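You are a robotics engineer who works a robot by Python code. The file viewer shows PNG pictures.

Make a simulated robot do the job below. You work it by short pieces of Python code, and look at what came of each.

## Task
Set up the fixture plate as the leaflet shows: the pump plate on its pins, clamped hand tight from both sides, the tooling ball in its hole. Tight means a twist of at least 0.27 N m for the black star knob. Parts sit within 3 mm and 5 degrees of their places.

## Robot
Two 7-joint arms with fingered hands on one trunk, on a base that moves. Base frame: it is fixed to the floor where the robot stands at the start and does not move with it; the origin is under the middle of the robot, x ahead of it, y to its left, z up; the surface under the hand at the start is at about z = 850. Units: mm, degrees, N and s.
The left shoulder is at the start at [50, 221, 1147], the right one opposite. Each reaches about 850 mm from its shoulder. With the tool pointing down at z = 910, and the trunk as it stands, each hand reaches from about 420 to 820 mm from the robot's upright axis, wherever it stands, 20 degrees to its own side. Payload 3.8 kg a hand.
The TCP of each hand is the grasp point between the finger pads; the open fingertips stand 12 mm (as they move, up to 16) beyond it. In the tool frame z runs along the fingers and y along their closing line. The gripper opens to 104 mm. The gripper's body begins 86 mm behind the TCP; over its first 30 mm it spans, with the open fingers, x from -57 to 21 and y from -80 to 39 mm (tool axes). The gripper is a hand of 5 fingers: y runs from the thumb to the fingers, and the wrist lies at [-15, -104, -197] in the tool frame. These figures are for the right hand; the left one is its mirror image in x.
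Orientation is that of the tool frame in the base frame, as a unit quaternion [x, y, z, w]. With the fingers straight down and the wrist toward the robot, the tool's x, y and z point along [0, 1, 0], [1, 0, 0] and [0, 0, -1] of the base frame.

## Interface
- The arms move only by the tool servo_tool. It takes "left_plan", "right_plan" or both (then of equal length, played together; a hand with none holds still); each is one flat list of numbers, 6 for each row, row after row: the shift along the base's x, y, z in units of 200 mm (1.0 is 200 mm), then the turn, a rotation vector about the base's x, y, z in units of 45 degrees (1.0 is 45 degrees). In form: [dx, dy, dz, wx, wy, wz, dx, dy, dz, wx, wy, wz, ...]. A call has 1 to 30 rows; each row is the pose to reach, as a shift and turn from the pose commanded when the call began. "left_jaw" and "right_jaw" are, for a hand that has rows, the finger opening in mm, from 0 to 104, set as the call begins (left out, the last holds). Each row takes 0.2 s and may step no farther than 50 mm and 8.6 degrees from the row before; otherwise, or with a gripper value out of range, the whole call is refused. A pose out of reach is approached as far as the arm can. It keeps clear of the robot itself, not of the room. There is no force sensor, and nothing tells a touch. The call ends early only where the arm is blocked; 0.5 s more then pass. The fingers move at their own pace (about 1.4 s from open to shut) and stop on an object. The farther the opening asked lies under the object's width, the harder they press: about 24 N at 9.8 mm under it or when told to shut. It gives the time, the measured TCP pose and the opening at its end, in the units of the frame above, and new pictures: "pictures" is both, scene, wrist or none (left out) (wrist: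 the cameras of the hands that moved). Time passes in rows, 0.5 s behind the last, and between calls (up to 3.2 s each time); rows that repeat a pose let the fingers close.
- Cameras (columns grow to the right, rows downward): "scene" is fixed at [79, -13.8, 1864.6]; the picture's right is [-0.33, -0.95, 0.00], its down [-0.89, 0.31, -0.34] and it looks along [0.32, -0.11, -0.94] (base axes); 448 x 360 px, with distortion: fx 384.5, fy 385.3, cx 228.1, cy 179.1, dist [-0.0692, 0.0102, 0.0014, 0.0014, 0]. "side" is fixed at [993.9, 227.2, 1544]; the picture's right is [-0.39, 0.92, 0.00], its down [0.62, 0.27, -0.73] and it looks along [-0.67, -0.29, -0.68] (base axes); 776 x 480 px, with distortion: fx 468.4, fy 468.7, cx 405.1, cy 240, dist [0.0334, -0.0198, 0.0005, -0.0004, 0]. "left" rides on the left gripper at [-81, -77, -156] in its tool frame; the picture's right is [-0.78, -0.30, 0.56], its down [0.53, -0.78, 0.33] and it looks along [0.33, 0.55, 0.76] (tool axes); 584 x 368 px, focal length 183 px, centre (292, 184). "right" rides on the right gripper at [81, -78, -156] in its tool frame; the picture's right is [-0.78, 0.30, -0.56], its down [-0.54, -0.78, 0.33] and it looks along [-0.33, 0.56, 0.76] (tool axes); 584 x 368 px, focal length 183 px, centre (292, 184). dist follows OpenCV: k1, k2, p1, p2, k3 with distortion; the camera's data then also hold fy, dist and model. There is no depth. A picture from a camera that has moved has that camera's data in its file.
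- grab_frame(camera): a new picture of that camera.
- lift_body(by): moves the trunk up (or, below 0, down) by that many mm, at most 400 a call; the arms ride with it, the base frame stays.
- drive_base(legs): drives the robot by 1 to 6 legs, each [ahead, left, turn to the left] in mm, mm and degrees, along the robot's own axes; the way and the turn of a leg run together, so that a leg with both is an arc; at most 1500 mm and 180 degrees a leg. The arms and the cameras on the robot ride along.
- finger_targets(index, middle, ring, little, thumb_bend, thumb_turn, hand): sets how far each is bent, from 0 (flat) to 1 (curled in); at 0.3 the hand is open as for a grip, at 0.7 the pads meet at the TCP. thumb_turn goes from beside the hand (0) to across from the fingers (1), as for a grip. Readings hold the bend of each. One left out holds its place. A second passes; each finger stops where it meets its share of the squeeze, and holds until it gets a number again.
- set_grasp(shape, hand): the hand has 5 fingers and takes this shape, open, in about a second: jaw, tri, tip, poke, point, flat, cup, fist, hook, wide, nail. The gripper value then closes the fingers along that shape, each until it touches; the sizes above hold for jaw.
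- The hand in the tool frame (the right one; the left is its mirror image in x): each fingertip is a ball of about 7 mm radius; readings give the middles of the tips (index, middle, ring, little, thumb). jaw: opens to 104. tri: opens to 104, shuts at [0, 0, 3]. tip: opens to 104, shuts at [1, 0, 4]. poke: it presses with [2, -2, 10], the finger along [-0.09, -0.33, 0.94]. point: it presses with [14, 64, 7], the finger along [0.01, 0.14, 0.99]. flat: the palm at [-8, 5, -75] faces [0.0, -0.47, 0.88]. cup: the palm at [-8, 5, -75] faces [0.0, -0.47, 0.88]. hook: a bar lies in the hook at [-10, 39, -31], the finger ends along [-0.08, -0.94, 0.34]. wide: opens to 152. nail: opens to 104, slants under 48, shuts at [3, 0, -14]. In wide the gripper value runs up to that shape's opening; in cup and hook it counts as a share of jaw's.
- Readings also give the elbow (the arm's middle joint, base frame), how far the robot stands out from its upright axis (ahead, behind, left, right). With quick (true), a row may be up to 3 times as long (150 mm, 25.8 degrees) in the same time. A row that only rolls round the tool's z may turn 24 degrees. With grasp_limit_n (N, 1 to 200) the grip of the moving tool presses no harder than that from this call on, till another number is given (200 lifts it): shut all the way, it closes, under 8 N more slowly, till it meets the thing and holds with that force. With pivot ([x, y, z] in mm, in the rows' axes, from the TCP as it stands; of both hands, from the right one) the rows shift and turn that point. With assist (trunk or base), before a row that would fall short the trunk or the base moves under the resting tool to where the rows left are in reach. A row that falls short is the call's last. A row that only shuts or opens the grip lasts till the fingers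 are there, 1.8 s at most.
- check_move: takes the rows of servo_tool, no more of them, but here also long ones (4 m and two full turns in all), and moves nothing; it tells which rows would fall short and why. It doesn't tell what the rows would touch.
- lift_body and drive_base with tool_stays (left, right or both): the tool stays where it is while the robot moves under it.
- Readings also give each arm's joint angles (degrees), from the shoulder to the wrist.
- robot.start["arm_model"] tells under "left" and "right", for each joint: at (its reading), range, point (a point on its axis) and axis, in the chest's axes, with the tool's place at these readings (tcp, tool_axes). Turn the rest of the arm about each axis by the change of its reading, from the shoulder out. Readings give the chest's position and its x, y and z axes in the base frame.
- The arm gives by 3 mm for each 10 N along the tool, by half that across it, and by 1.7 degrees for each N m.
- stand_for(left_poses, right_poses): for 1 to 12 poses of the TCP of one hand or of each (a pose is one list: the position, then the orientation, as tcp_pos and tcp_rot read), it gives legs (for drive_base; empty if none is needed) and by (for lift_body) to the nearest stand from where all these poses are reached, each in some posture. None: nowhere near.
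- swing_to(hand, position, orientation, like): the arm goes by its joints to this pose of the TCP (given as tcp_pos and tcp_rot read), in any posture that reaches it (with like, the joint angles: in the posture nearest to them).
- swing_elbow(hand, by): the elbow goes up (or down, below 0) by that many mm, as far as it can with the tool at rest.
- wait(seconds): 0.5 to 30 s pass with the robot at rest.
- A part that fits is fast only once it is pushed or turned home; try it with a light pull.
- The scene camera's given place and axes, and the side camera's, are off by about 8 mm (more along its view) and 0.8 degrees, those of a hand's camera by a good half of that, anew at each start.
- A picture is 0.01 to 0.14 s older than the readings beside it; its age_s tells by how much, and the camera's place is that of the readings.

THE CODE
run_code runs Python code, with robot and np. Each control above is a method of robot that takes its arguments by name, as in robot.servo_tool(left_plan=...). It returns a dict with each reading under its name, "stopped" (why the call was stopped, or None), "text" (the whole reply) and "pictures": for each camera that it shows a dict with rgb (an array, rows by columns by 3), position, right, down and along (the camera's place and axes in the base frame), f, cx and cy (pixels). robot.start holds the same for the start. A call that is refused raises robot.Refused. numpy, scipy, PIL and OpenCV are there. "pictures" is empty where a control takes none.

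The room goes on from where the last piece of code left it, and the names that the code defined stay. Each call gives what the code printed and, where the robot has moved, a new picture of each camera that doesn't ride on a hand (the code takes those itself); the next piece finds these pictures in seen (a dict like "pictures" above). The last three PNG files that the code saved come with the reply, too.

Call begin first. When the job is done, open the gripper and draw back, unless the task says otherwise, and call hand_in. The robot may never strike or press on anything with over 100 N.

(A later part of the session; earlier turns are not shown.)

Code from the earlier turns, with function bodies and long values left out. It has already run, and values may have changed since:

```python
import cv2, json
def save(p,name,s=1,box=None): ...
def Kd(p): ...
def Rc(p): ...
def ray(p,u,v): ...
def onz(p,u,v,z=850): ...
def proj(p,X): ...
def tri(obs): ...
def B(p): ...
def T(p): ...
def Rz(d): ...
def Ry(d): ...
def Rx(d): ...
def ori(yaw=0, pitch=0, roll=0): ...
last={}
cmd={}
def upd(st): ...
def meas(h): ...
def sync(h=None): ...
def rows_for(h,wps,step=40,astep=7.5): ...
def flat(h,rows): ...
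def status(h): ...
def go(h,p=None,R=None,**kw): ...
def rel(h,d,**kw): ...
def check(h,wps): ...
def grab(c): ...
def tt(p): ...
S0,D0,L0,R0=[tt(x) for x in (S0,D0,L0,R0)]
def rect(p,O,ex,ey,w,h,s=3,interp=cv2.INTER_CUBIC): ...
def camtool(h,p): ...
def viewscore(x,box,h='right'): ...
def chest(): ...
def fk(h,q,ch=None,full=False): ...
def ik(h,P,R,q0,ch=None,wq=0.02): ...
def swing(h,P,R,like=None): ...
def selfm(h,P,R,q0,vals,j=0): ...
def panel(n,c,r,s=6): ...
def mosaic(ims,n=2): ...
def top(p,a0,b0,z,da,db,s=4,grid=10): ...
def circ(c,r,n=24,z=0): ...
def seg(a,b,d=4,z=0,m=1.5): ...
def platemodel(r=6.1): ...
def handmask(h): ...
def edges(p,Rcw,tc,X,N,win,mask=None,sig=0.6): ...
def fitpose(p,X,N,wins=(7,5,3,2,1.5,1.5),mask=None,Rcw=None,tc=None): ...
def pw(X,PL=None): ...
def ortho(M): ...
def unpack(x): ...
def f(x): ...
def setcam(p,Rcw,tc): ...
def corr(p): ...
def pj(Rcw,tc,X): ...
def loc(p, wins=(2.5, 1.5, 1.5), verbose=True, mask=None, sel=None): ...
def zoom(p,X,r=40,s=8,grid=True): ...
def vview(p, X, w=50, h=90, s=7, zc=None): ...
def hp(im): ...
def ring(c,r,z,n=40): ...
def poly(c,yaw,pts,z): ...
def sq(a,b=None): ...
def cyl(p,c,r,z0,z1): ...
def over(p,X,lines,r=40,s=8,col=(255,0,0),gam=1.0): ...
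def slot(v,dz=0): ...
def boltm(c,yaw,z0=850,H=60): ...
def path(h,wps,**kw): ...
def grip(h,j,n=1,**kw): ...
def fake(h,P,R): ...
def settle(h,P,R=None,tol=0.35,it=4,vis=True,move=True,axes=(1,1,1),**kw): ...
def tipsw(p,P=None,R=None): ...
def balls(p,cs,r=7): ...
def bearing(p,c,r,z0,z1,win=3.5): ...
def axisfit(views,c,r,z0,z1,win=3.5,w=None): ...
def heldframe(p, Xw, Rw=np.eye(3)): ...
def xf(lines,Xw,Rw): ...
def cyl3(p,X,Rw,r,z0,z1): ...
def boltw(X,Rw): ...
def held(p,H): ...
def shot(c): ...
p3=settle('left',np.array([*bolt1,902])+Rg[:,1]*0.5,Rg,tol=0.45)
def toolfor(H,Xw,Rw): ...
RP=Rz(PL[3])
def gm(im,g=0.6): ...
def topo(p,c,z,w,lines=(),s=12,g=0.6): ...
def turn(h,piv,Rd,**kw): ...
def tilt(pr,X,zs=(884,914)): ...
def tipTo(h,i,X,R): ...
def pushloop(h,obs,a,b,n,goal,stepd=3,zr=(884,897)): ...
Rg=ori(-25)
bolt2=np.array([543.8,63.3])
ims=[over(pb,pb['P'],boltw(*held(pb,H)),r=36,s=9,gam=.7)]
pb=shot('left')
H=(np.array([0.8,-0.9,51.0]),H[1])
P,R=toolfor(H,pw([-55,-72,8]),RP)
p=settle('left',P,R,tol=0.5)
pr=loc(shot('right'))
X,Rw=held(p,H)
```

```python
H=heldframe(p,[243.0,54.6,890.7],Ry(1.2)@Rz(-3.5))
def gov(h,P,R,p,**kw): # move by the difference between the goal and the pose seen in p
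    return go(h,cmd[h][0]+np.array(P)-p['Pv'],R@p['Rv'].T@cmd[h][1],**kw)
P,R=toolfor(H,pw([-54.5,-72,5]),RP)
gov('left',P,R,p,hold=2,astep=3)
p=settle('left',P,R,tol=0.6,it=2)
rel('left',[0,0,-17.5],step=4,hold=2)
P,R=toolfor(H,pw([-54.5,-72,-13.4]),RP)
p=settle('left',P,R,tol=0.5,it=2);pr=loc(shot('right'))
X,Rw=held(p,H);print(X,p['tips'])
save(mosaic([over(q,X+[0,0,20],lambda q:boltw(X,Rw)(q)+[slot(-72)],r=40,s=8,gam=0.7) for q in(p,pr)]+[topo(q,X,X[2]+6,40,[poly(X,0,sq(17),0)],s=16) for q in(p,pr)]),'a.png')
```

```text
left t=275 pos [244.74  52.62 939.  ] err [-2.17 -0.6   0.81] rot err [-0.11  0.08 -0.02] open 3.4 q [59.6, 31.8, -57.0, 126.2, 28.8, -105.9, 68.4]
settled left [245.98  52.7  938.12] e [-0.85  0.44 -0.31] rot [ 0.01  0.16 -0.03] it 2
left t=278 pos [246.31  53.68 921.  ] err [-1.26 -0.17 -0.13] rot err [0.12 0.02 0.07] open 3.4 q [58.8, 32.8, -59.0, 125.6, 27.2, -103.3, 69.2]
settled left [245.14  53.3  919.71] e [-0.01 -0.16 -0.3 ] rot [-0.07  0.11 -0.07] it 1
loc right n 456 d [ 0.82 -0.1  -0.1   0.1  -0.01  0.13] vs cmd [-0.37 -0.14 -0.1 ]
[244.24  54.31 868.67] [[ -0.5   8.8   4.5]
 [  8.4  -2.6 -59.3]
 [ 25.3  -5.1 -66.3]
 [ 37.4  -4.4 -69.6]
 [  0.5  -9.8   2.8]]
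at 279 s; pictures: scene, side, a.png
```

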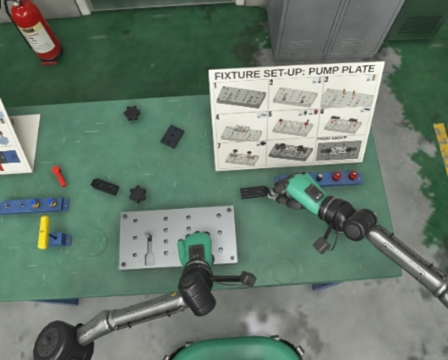

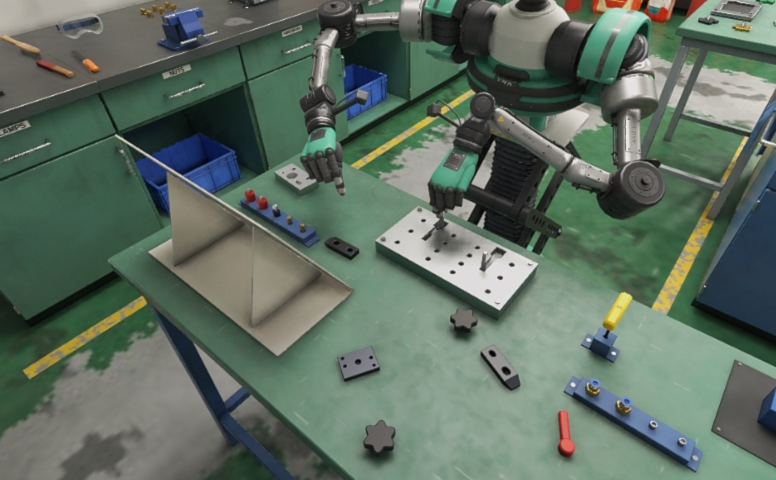

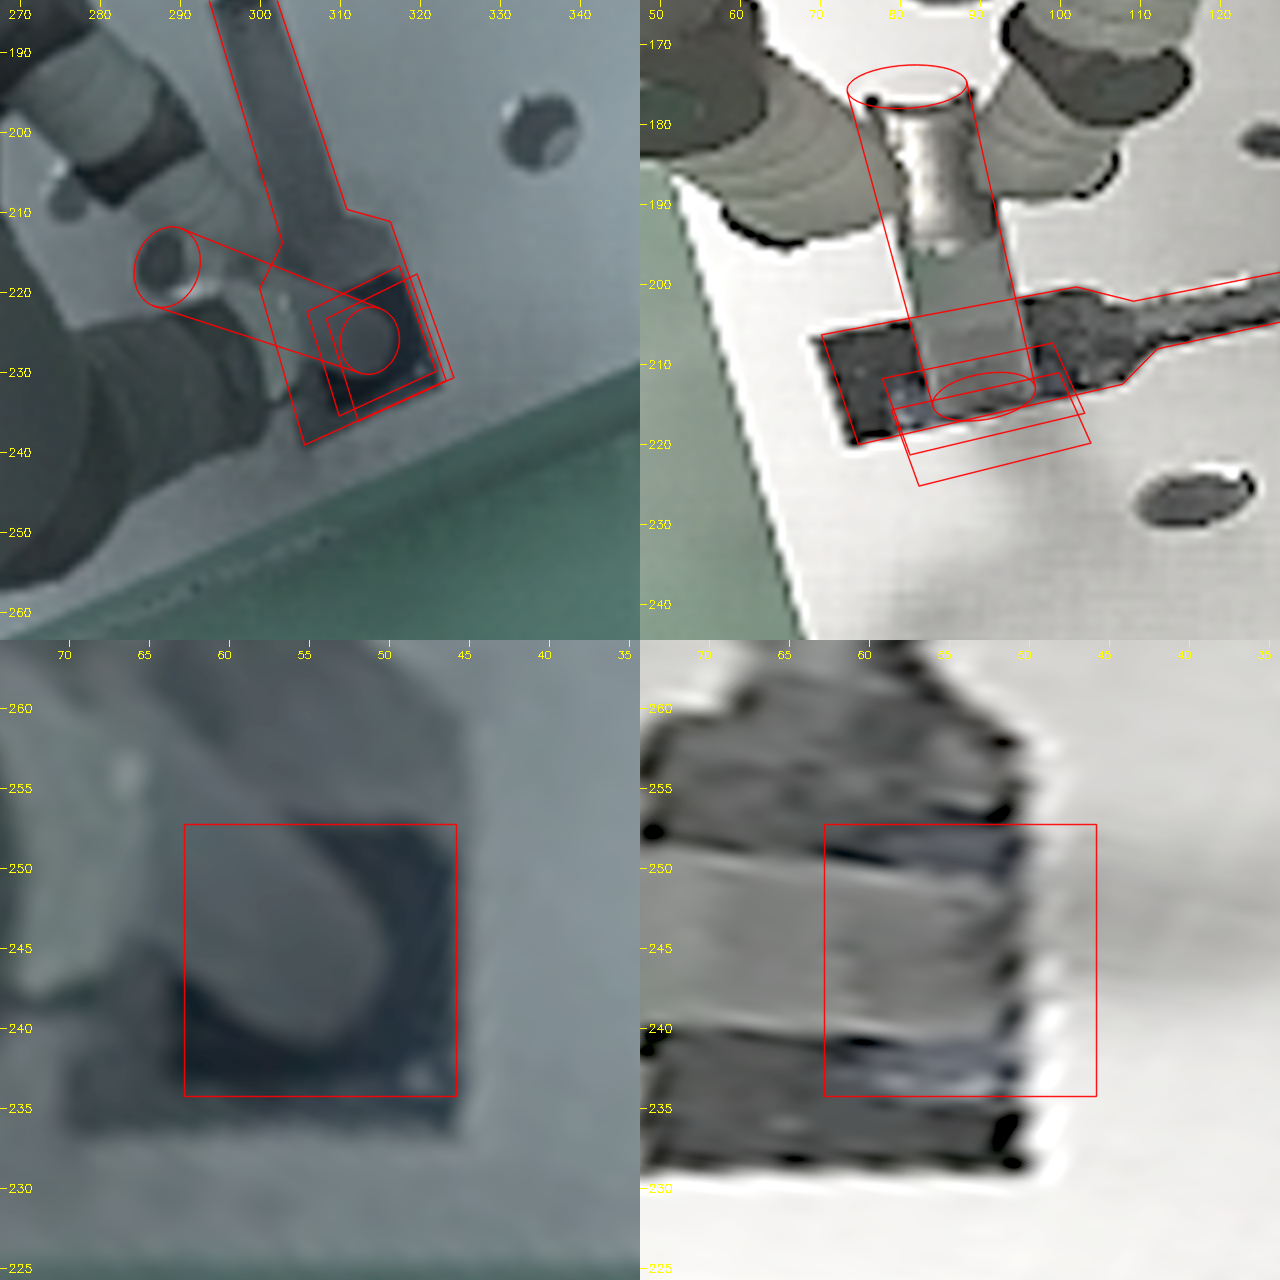

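```python
rel('left',[0,-0.3,-0.3],quiet=True)
for i in range(4):
    rel('left',[4.5,0,0],step=1.5,hold=1,quiet=True);tp=last['left_fingertips'];print(tp[0],tp[4],meas('left')[0]-cmd['left'][0])
    if tp[4][1]<-12: break
grip('left',15,3);grip('left',24,2)
rel('left',[0,0,40],step=15,quiet=True)
upd(robot.set_grasp(shape='tri',hand='left'))
Rg=ori(0,15)
go('left',[272,54,958],Rg,jaw=44,hold=5)
pr=loc(shot('right'));p=loc(shot('left'));e,v,s=bearing(pr,[262,54],4.8,885,897);a=262+s/e[0];print(a)
X=np.array([a,54,868]);Rw=np.eye(3)
save(mosaic([over(q,X+[0,0,20],lambda q:boltw(X,Rw)(q)+[slot(-72)],r=40,s=8,gam=0.7) for q in(p,pr)]),'a.png');print(last['left_fingertips'])
```

```text
[-0.5, 8.8, 4.5] [0.5, -9.8, 2.8] [-2.4  -1.59 -0.06]
[-0.5, 8.8, 4.5] [0.5, -9.8, 2.8] [-3.19 -0.36 -0.26]
[-0.5, 8.8, 4.5] [0.5, -9.8, 2.8] [-1.94  0.62 -0.66]
[-0.5, 8.8, 4.5] [0.5, -9.8, 2.8] [-3.17 -1.07 -0.66]
left jaw 15 open 12.2 tips [[0.3, 14.2, 4.5], [8.4, -2.6, -59.3], [25.3, -5.1, -66.3], [37.4, -4.4, -69.6], [0.5, -16.5, 2.8]] [0.63, 1.0, 1.0, 1.0, 0.64, 1.0]
left jaw 24 open 25.2 tips [[-0.4, 20.0, 4.1], [8.7, -4.6, -47.8], [25.0, -6.1, -56.1], [36.1, -8.4, -62.4], [-0.3, -20.1, 2.2]] [0.6, 0.94, 0.96, 0.96, 0.61, 1.0]
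left t=290 pos [270.56  54.18 957.4 ] err [-1.44  0.18 -0.6 ] rot err [0.03 0.25 0.1 ] open 43.9 q [61.3, 36.1, -61.2, 130.0, 18.1, -97.7, 68.2]
loc right n 488 d [ 0.85 -0.17 -0.02  0.06 -0.02  0.11] vs cmd [-0.47 -0.14  0.08]
loc left n 300 d [ 0.29 -0.4  -0.32 -0.09 -0.04 -0.09] vs cmd [-1.15 -0.22 -0.92]
265.4852757167409
[[-9.6, 28.6, 3.8], [8.3, 28.9, 3.6], [25.1, -6.8, -54.4], [36.9, -7.8, -61.1], [0.0, -29.5, 3.6]]
at 290 s; pictures: scene, side, a.png
```

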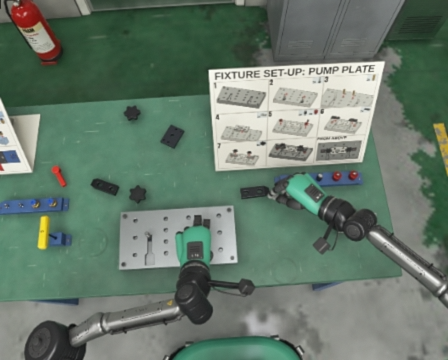

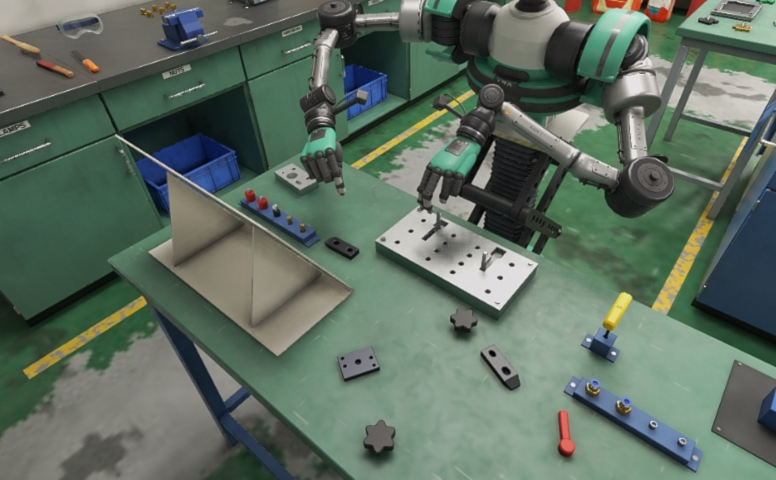

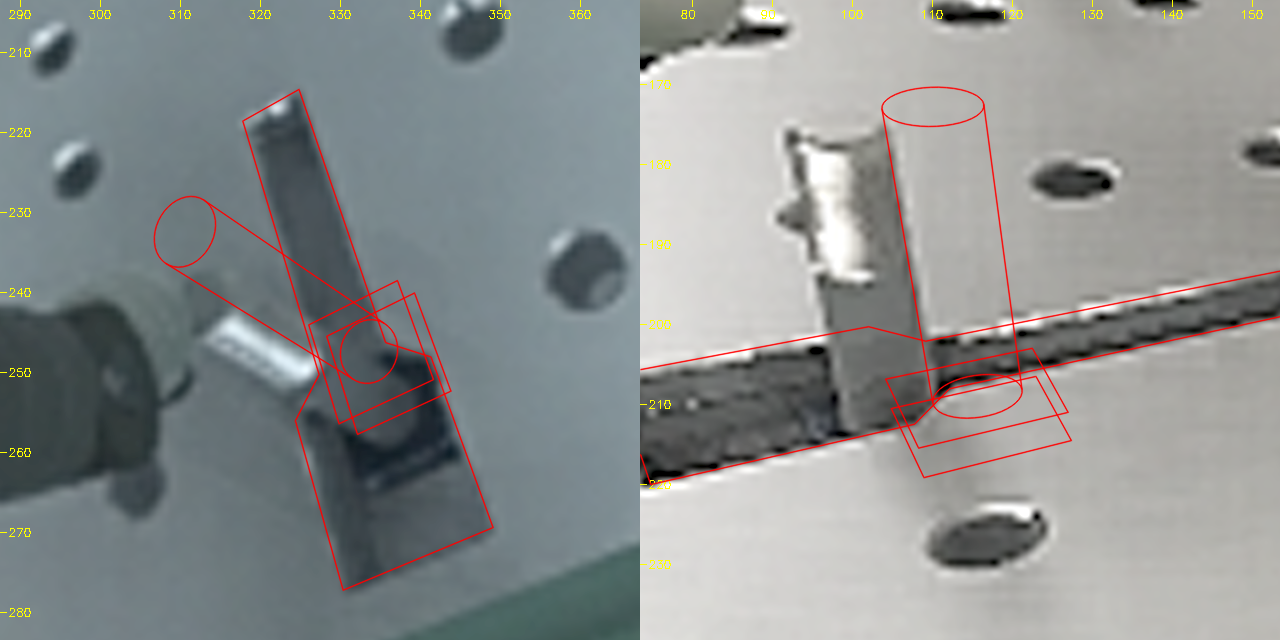

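```python
e,v,s=bearing(pr,[255.8,54],4.8,885,897,win=2.5);a=255.8+s/e[0];print(a)
P=tipTo('left',4,[a-5-7-5,54.0,891.5],Rg);print(P)
path('left',[([P[0]+1,P[1],958],Rg),(P+[1,0,5],Rg)],step=12,hold=2)
p=settle('left',P,Rg,tol=0.6,it=2)
rel('left',[3,0,-1],step=2,hold=1,quiet=True)
a,pr=pushloop('left','right',a,54,6,303.6)
p=loc(shot('left'));X=np.array([a,54,868])
save(np.hstack([vview(pr,[a,54,920],w=110,h=90,s=8),over(p,X+[0,0,20],lambda q:boltw(X,Rw)(q)+[slot(-72)],r=45,s=8,gam=0.7)]),'a.png')
```

```text
256.0013670816593
[266.56  54.   902.61]
left t=292 pos [264.52  54.26 906.1 ] err [-3.05  0.26 -1.51] rot err [0.03 0.25 0.1 ] open 43.5 q [55.7, 37.9, -65.3, 129.2, 11.0, -92.5, 70.8]
settled left [265.77  54.   903.21] e [ 0.8 -0.  -0.6] rot [-0.07  0.23 -0.05] it 2
0 bolt a 257.4 [0.0, -29.5, 3.6] [-2.12  0.69 -2.02]
1 bolt a 259.3 [0.0, -29.5, 3.6] [-2.18  0.57 -0.72]
2 bolt a 263.6 [0.0, -29.5, 3.6] [-2.33 -0.71 -0.82]
3 bolt a 266.0 [0.0, -29.5, 3.6] [-1.62  0.11 -0.52]
4 bolt a 269.0 [0.0, -29.5, 3.6] [-2.68  0.23  0.08]
5 bolt a 272.0 [0.0, -29.5, 3.6] [-2.26  0.25  0.88]
loc left n 242 d [ 0.03 -1.1  -1.22 -0.03  0.02  0.01] vs cmd [-2.23 -0.85 -0.34]
at 300 s; pictures: scene, side, a.png
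```

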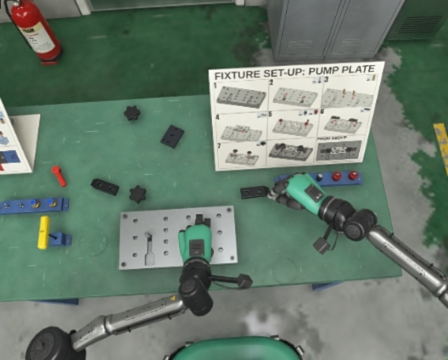

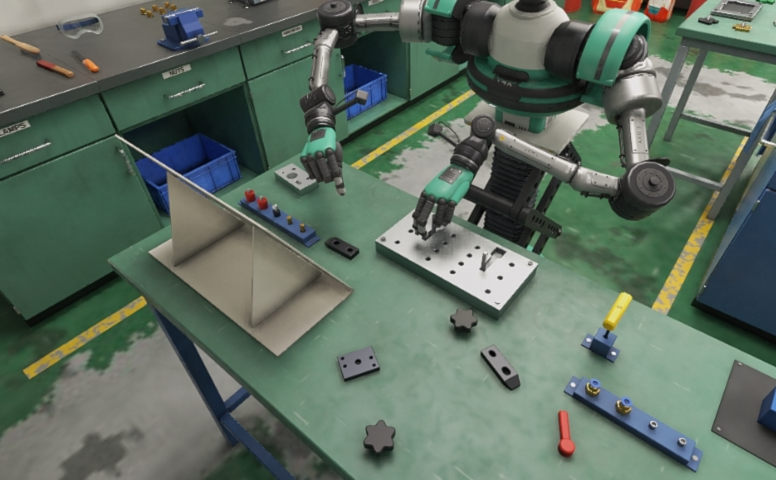

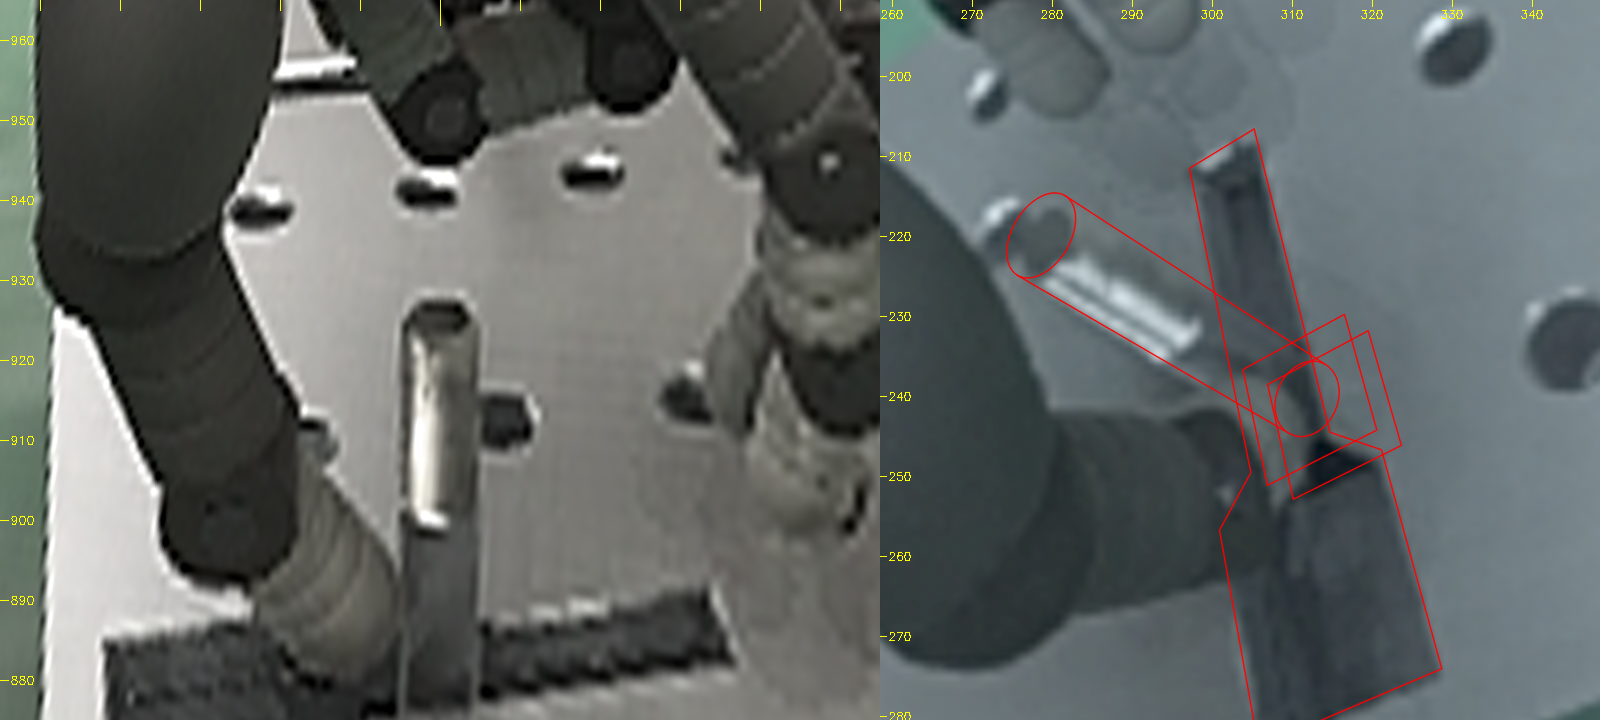

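```python
a,pr=pushloop('left','right',a,54,14,303.6)
path('left',[(cmd['left'][0]+[-8,0,3],None),(cmd['left'][0]+[-8,0,80],None)],step=12)
go('left',[330,290,1020],ori(0),step=35)
pr=loc(shot('right'));p=loc(shot('left'))
BR_=axisfit([pr,p],[303.6,54],4.8,886,898,win=2.5);BL_=axisfit([pr,p],[303.9,198],4.8,886,898,win=2.5)
save(mosaic([over(q,[*c,905],boltw(np.array([*c,868]),np.eye(3)),r=36,s=8,gam=0.7) for c in(BL_,BR_) for q in(p,pr)]),'a.png');print(pw([[5,72,0],[5,-72,0]]))
```

```text
0 bolt a 274.3 [0.0, -29.5, 3.6] [-2.98 -1.61 -0.72]
1 bolt a 277.4 [0.0, -29.5, 3.6] [-3.52 -1.14 -1.62]
2 bolt a 280.7 [0.0, -29.5, 3.6] [-2.19 -0.66  0.18]
3 bolt a 284.4 [0.0, -29.5, 3.6] [-2.01 -0.51 -1.22]
4 bolt a 286.8 [0.0, -29.5, 3.6] [-2.85 -1.57 -2.02]
5 bolt a 290.2 [0.0, -29.5, 3.6] [-2.05 -0.31 -0.62]
6 bolt a 292.5 [0.0, -29.5, 3.6] [-2.69  0.55  0.98]
7 bolt a 296.8 [0.0, -29.5, 3.6] [-1.34 -0.94 -0.92]
8 bolt a 301.9 [0.0, -29.5, 3.6] [-3.05 -1.1   0.98]
9 bolt a 301.1 [0.0, -29.5, 3.6] [-2.15 -0.69 -0.62]
10 bolt a 303.3 [0.0, -29.5, 3.6] [-2.86 -0.18  0.28]
left t=312 pos [310.33  54.1  982.9 ] err [-2.74 -0.6   0.28] rot err [ 0.2  -0.21  0.08] open 43.5 q [65.4, 33.7, -58.5, 122.6, 21.5, -95.2, 64.1]
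left t=315 pos [ 327.56  290.19 1016.8 ] err [-2.44  0.19 -3.2 ] rot err [-0.16 -0.02  0.23] open 43.5 q [62.5, 63.5, -36.8, 111.8, 60.2, -84.6, 35.9]
loc right n 536 d [-0.54 -0.18  0.44  0.07  0.07  0.15] vs cmd [0.42 0.27 0.14]
loc left n 453 d [ 0.95 -0.57  0.73  0.   -0.02  0.07] vs cmd [-1.49 -0.38 -2.47]
axis [302.97  53.67] res [-0. -0.]
axis [303.17 197.35] res [ 0. -0.]
[[304.03 197.93 881.77]
 [303.64  53.93 881.77]]
at 315 s; pictures: scene, side, a.png
```

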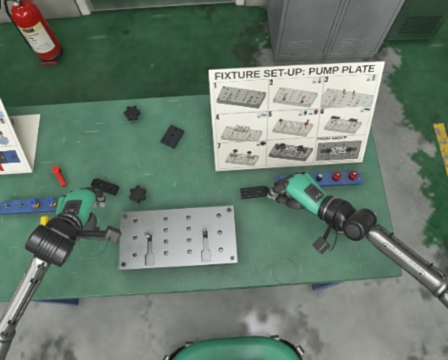

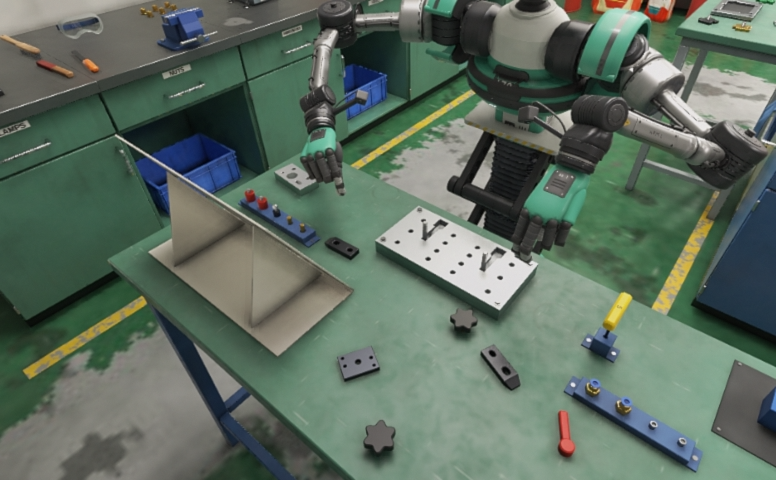

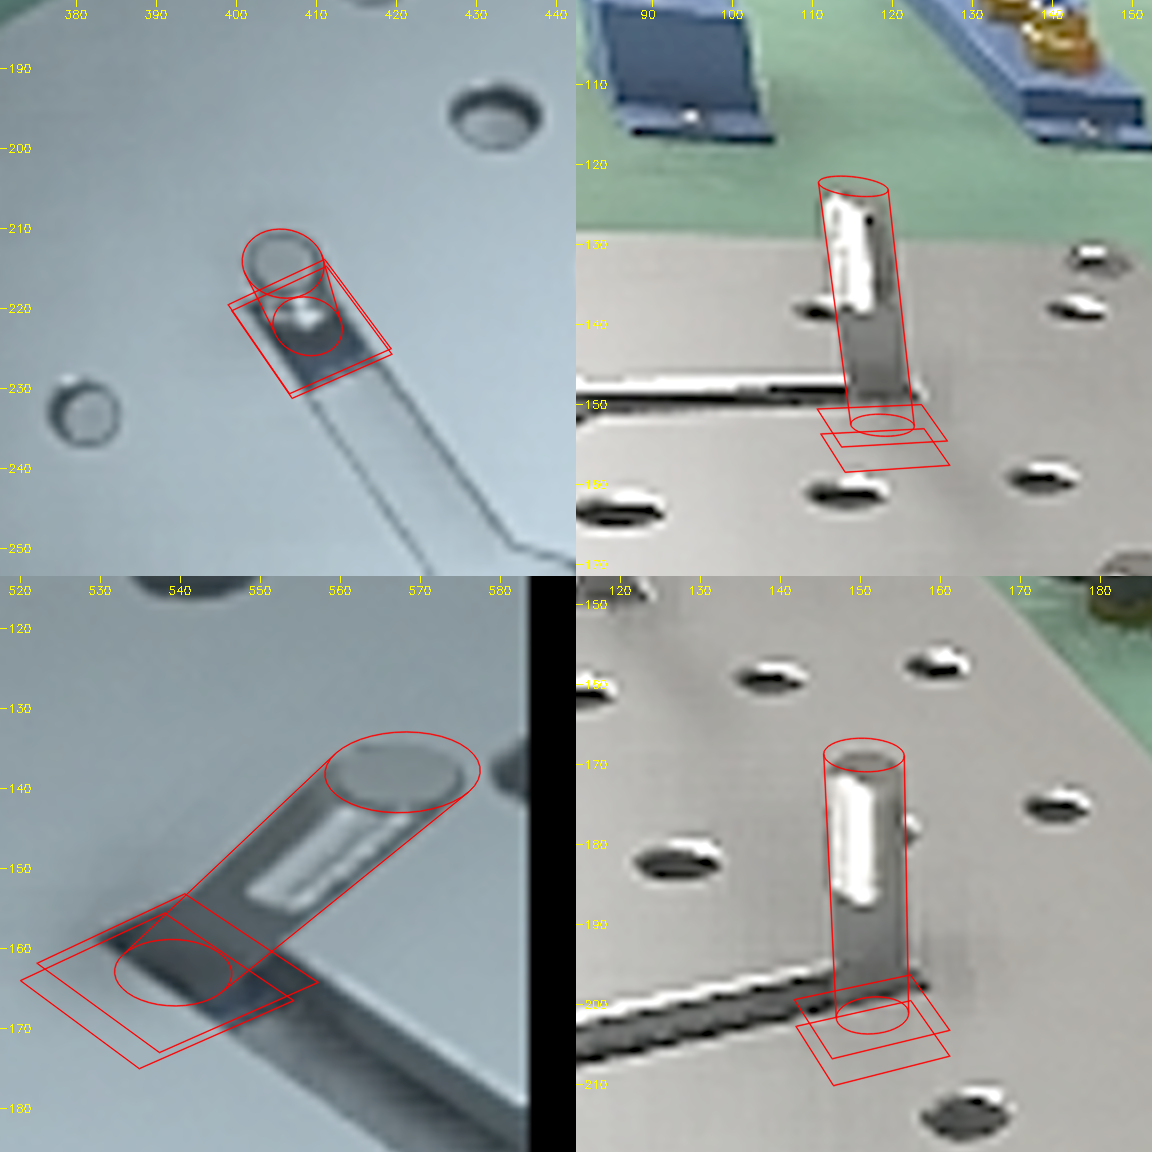

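```python
RV=[]
poses=[([420,-230,960],(30,0,0)),([430,-250,955],(-10,0,0)),([440,-330,955],(-35,0,0)),([420,-400,955],(0,0,0)),([400,-330,950],(50,0,0))]
print(check('right',[(p,ori(*o)) for p,o in poses])[:200])
for P,o_ in poses:
    c=check('right',[(P,ori(*o_))])
    if not c.startswith('every'): print('skip',c[:150]);continue
    go('right',P,ori(*o_),jaw=26,hold=3);q=shot('right');q['Pv'],q['Rv']=q['P'],q['R'];RV.append(q)
save(mosaic(RV,2),'a.png',1.4)
```

```text
every row is in reach
right fingertips at the last pose, as now bent (base frame): [[300.0, -420.0, 946.0], [301.0, -433.0, 1009.0], [308.0, -447.0, 1016.0], [314.0, -457.0, 1020.0], [299.0, -429.0, 9
right t=316 pos [ 421.77 -228.39  958.4 ] err [ 1.77  1.61 -1.6 ] rot err [0.45 0.19 0.04] open 25.3 q [109.7, 51.5, -106.4, 83.0, 98.6, -46.9, 0.1]
right t=318 pos [ 430.13 -249.53  956.2 ] err [0.13 0.47 1.2 ] rot err [ 0.02 -0.32  0.08] open 25.3 q [118.2, 47.0, -117.9, 89.1, 71.5, -55.2, 60.9]
right t=320 pos [ 440.79 -328.76  955.2 ] err [0.79 1.24 0.2 ] rot err [-0.15 -0.39  0.12] open 25.3 q [117.4, 46.4, -119.6, 81.4, 68.7, -64.8, 77.1]
right t=322 pos [ 418.88 -399.07  954.8 ] err [-1.12  0.93 -0.2 ] rot err [-0.07 -0.09 -0.19] open 25.3 q [114.8, 63.2, -113.9, 80.6, 86.4, -47.5, 20.9]
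right t=324 pos [ 398.88 -327.31  950.1 ] err [-1.12  2.69  0.1 ] rot err [ 0.22 -0.05 -0.04] open 25.3 q [103.8, 58.5, -101.2, 70.8, 121.2, -57.6, -46.7]
at 324 s; pictures: scene, side, a.png
```

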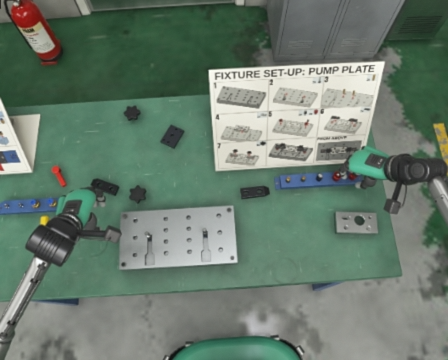

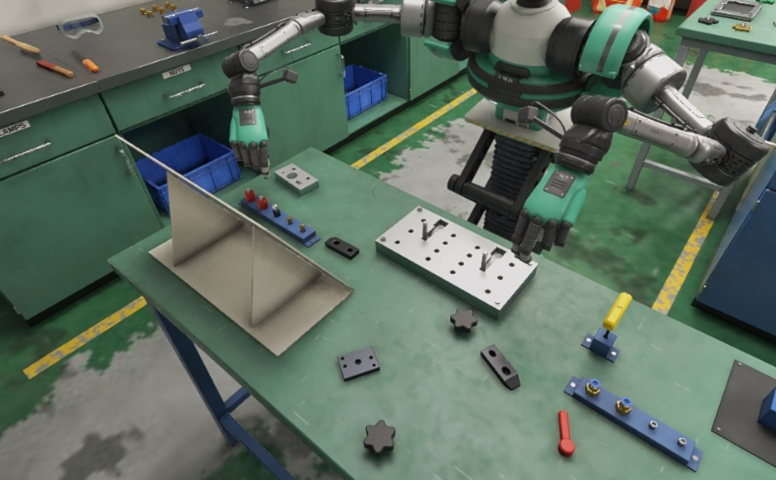

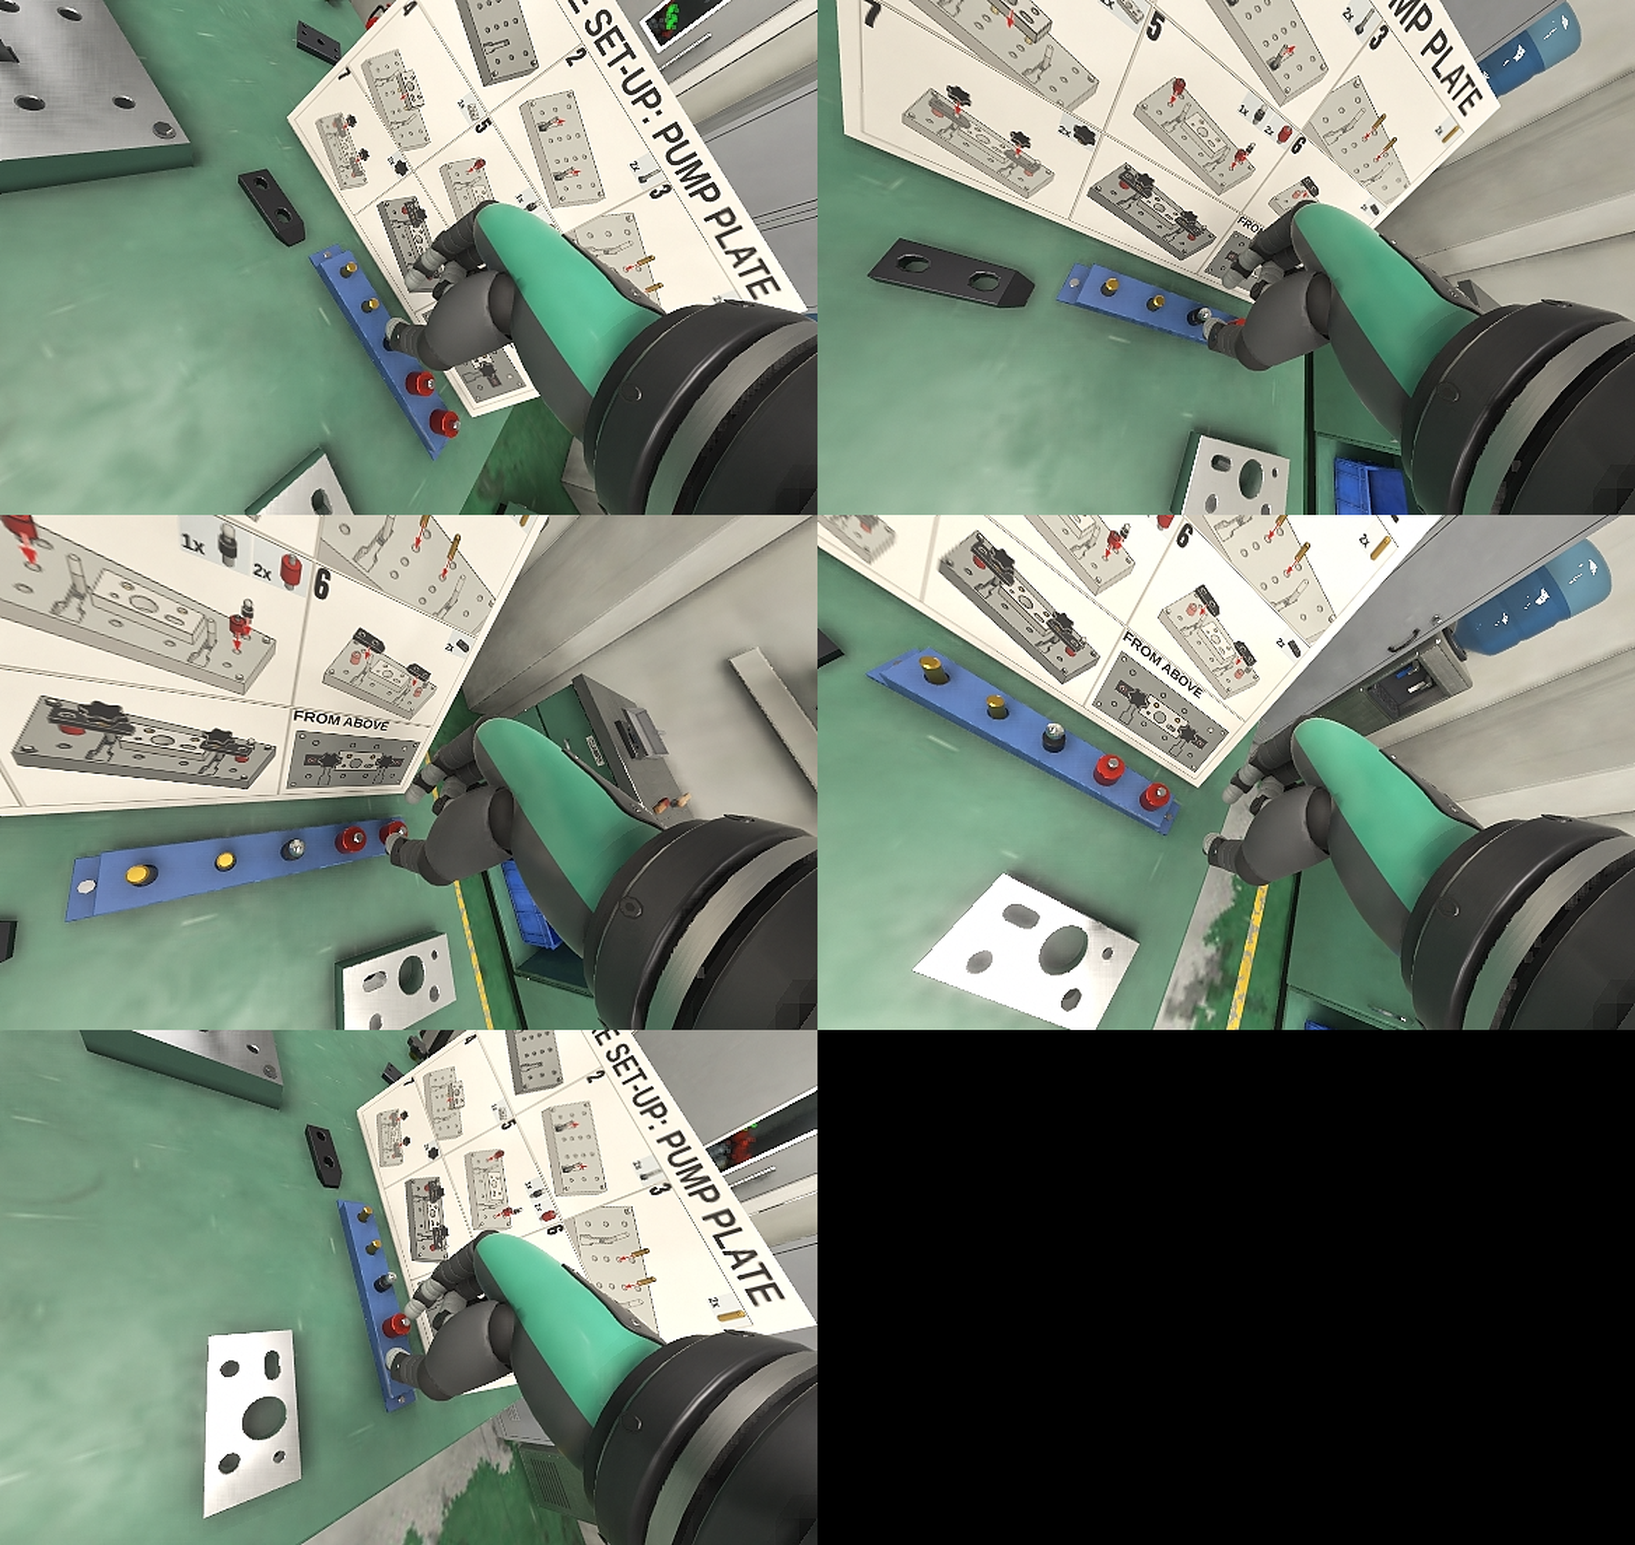

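```python
def mp(i,x,y): return (RV[i],x/1.4-584*(i%2)-0.15,y/1.4-368*(i//2)-0.15)
loc(RV[0])
IT={}
for n,obs in dict(pin1=[(0,351,268),(1,1111,285),(2,136,874),(3,931,664),(4,369,1210)],pin2=[(0,374,302),(1,1159,300),(2,225,860),(3,995,702),(4,379,1244)],ball=[(1,1205,315),(2,297,848),(3,1054,731),(4,391,1279)],red1=[(0,429,383),(2,358,838),(3,1113,764),(4,405,1322)],red2=[(0,453,424),(3,1162,792)]).items():
    X,e=tri([mp(*o_) for o_ in obs]);IT[n]=X;print(n,X,e)
ims=[]
for n,vv in dict(pin1=(0,4,3),pin2=(0,4,3),ball=(1,4,3),red1=(0,4,3)).items():
    for i in vv: ims.append(vview(RV[i],[*IT[n][:2],882],w=36,h=64,s=8))
save(mosaic(ims,6),'a.png')
```

```text
loc right n 130 d [ 0.44 -0.49  0.19  0.08 -0.04 -0.01] vs cmd [ 2.21  1.11 -1.41]
pin1 [ 437.22 -180.44  886.16] [0.6, 0.8, 0.7, 1.4, 1.6]
pin2 [ 437.69 -222.25  886.76] [1.3, 0.3, 0.8, 2.1, 1.7]
ball [ 436.43 -266.5   894.95] [0.2, 0.3, 0.5, 0.5]
red1 [ 436.6  -313.86  897.97] [1.3, 0.8, 1.1, 0.7]
red2 [ 440.52 -362.86  889.47] [0.2, 0.2]
at 324 s; pictures: a.png
```

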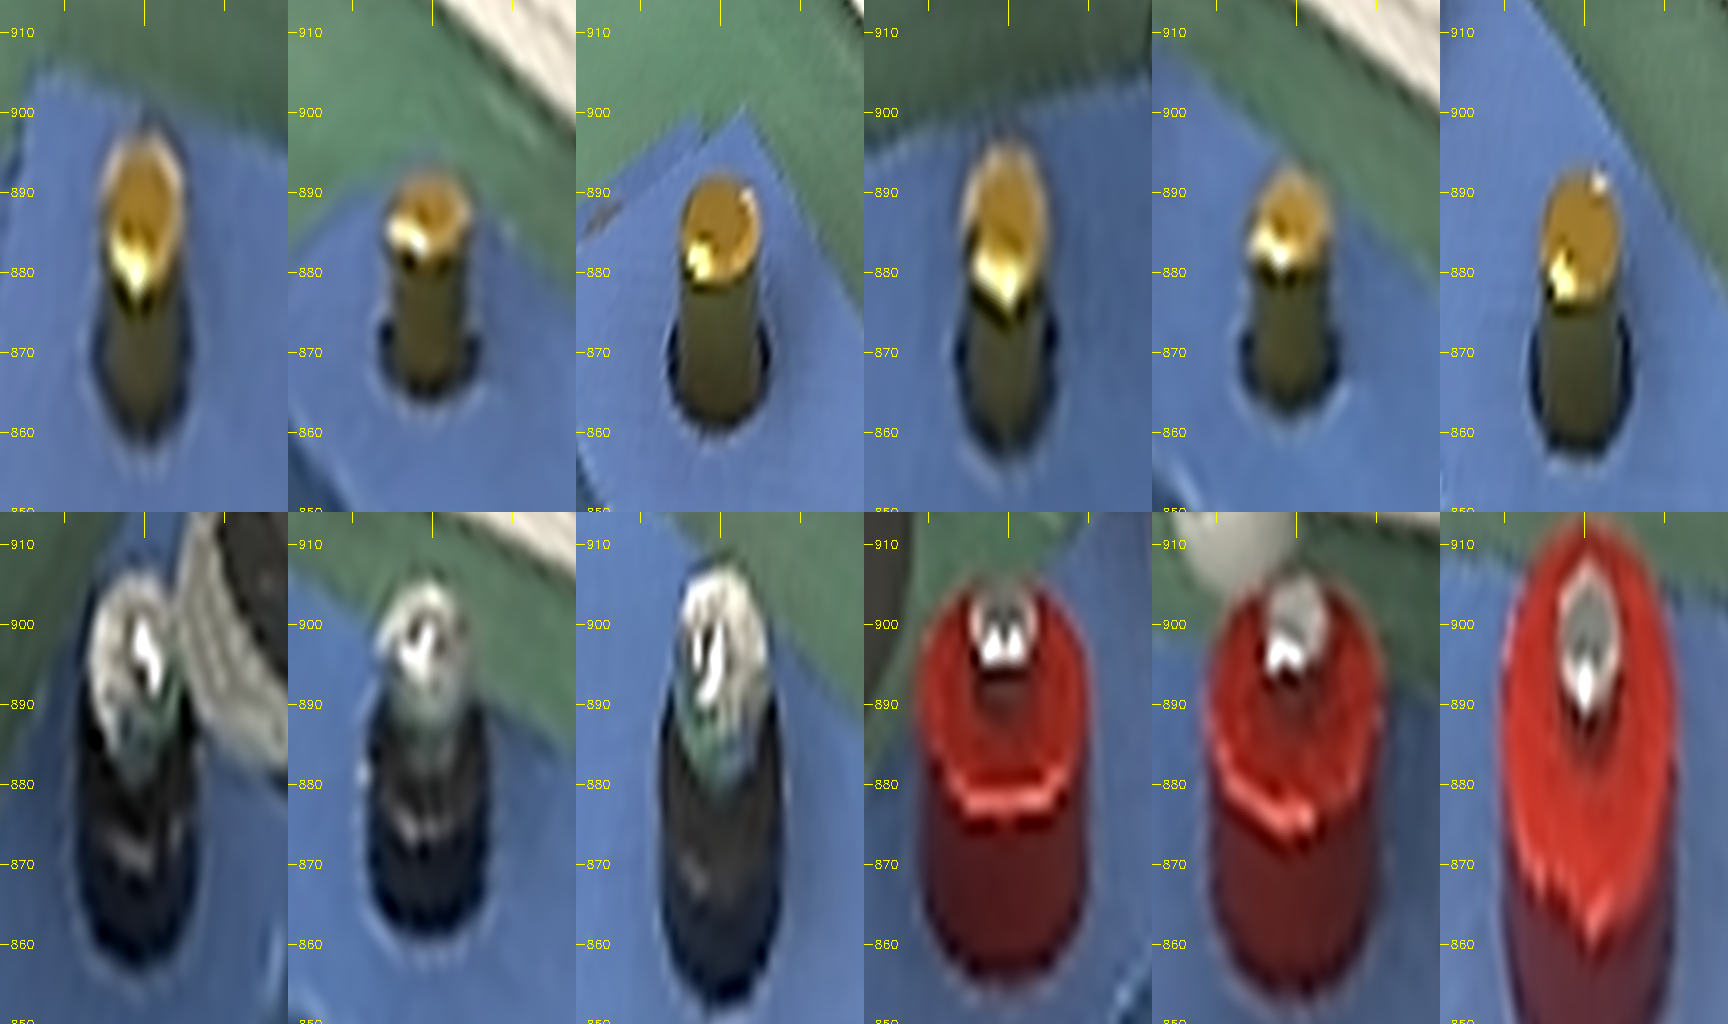

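```python
upd(robot.set_grasp(shape='fist',hand='left'))
OL=ori(-30,28,-22)
print(check('left',[([430,310,960],OL)])[:100]);go('left',[430,310,960],OL)
def nov(p): p['Pv'],p['Rv']=p['P'],p['R'];return p
def blob(p,X,r,test,s=8):
    # centre of a coloured disc on the level of X
    im=top(p,X[0],X[1],X[2],4*r,4*r,s,0).astype(float);m=test(im).astype('f4')
    k=cv2.circle(np.zeros((int(2*r*s)+1,)*2,'f4'),(int(r*s),)*2,int(r*s),1,-1)
    c=cv2.filter2D(m,-1,k,borderType=cv2.BORDER_CONSTANT);w=c>c.max()*0.98;yy,xx=np.nonzero(w)
    return np.array([X[0]+2*r-yy.mean()/s,X[1]+2*r-xx.mean()/s,X[2]])
yel=lambda im:(im[...,0]>125)&(im[...,0]>=im[...,2]+0)
for n in('pin1','pin2'):
    for q in RV: print(n,blob(q,[*IT[n][:2],886],5,yel))
Rg=ori(15)
path('right',[([420,-250,955],Rg),([437,-180.5,925],Rg)],jaw=24,hold=3)
p=loc(shot('right'));print(blob(p,[*IT['pin1'][:2],886],5,yel),p['tips']);save(p,'a.png',2)
```

```text
every row is in reach
left fingertips at the last pose, as now bent (base frame): [[485.0, 216.0, 10
left t=328 pos [426.06 309.21 959.6 ] err [-3.94 -0.79 -0.4 ] rot err [ 0.23 -0.09  0.29] open 0.1 q [49.7, 48.2, -22.3, 67.0, 108.5, -60.5, -42.1]
pin1 [ 438.37 -180.09  886.  ]
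pin1 [ 437.95 -180.14  886.  ]
pin1 [ 437.37 -180.16  886.  ]
pin1 [ 437.04 -180.84  886.  ]
pin1 [ 437.87 -179.14  886.  ]
pin2 [ 438.1  -221.88  886.  ]
pin2 [ 437.78 -222.25  886.  ]
pin2 [ 437.13 -221.85  886.  ]
pin2 [ 436.73 -222.41  886.  ]
pin2 [ 437.8  -221.34  886.  ]
right t=331 pos [ 438.4  -181.34  923.9 ] err [ 1.4  -0.84 -1.1 ] rot err [0.16 0.04 0.01] open 24.1 q [113.8, 41.3, -118.0, 83.8, 83.9, -41.5, 34.1]
loc right n 43 d [ 0.42 -0.59  0.09  0.02 -0.01 -0.02] vs cmd [ 1.83 -1.43 -1.01]
[ 438.26 -179.74  886.  ] [[  0.1  18.5   4.1]
 [ -7.7  -2.6 -46.5]
 [-24.8  -7.1 -55. ]
 [-36.   -8.6 -61.9]
 [ -0.3 -19.8   2.7]]
at 331 s; pictures: scene, side, a.png
```

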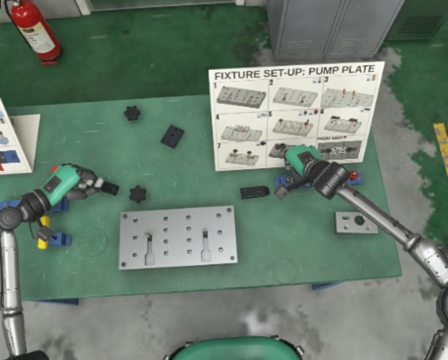

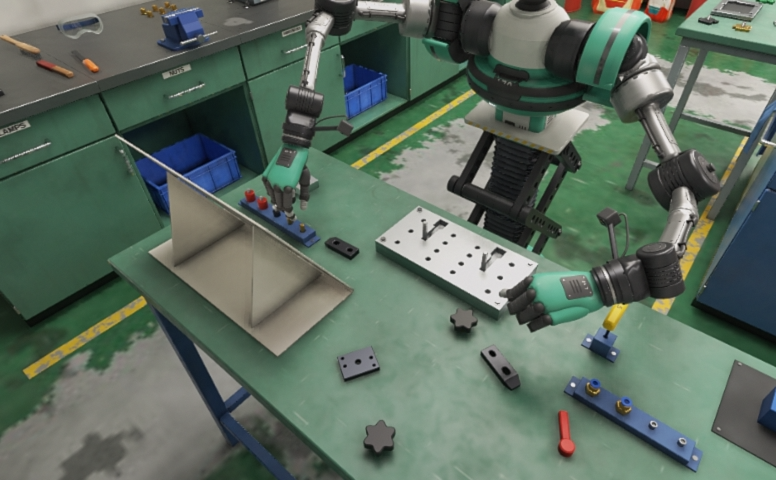

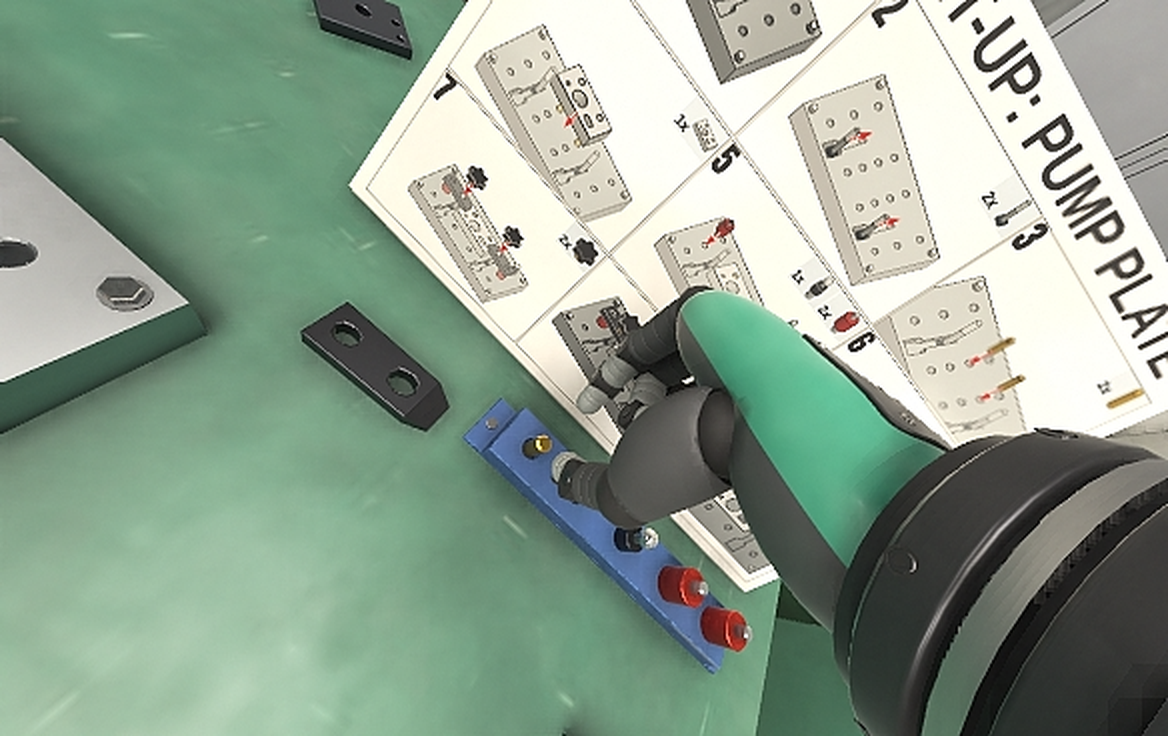

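```python
print('T-handle',tri([(S0,44,232),(D0,617,311)]))
def centre_on(h,X,r,test,dz,off=(0,0),it=4,tol=0.35):
    # X: top centre of the thing; bring the TCP to dz from its top, the thing at tool xy = off
    for i in range(it+1):
        p=nov(shot(h));c=blob(p,X,r,test);R=p['R']
        e=c+[0,0,dz]-R[:,0]*off[0]-R[:,1]*off[1]-p['P']
        ez=e[2];e[2]=0 if abs(ez)<0.8 else ez*0.6
        print('  seen',c,'tcp',p['P'],'e',e)
        if np.linalg.norm(e)<tol or i==it: return p,c
        assert np.linalg.norm(e)<6
        rel(h,e*0.8,hold=2,quiet=True)
go('right',[436.8,-179.2,885.5],step=8,hold=2)
p,c=centre_on('right',[437.7,-180.1,886],5,yel,-1.8,off=(0,-0.5),tol=0.5)
def pinw(X,Rw=np.eye(3),L=32): return lambda q: cyl3(q,np.array(X,float),Rw,5,-L,0)
tw=tipsw(p)[[0,4]]
save(over(p,c,lambda q:pinw(c,L=16)(q)+balls(q,tw),r=36,s=12),'a.png')
```

```text
T-handle (array([302.22, 452.38, 937.44]), [0.6, 0.6])
right t=333 pos [ 436.16 -178.85  885.9 ] err [-0.64  0.35  0.4 ] rot err [0.16 0.04 0.01] open 24.1 q [110.4, 40.1, -119.9, 83.3, 79.9, -37.5, 37.8]
  seen [ 437.68 -180.52  886.  ] tcp [ 436.16 -178.85  885.9 ] e [ 2.   -1.54 -1.02]
  seen [ 438.16 -178.95  886.  ] tcp [ 437.95 -178.56  885.5 ] e [ 0.7  -0.26 -0.78]
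  seen [ 437.24 -180.21  886.  ] tcp [ 439.19 -180.81  884.3 ] e [-1.47  0.72  0.  ]
  seen [ 436.78 -180.09  886.  ] tcp [ 437.03 -179.75  884.2 ] e [ 0.23 -0.21  0.  ]
at 335 s; pictures: scene, side, a.png
```

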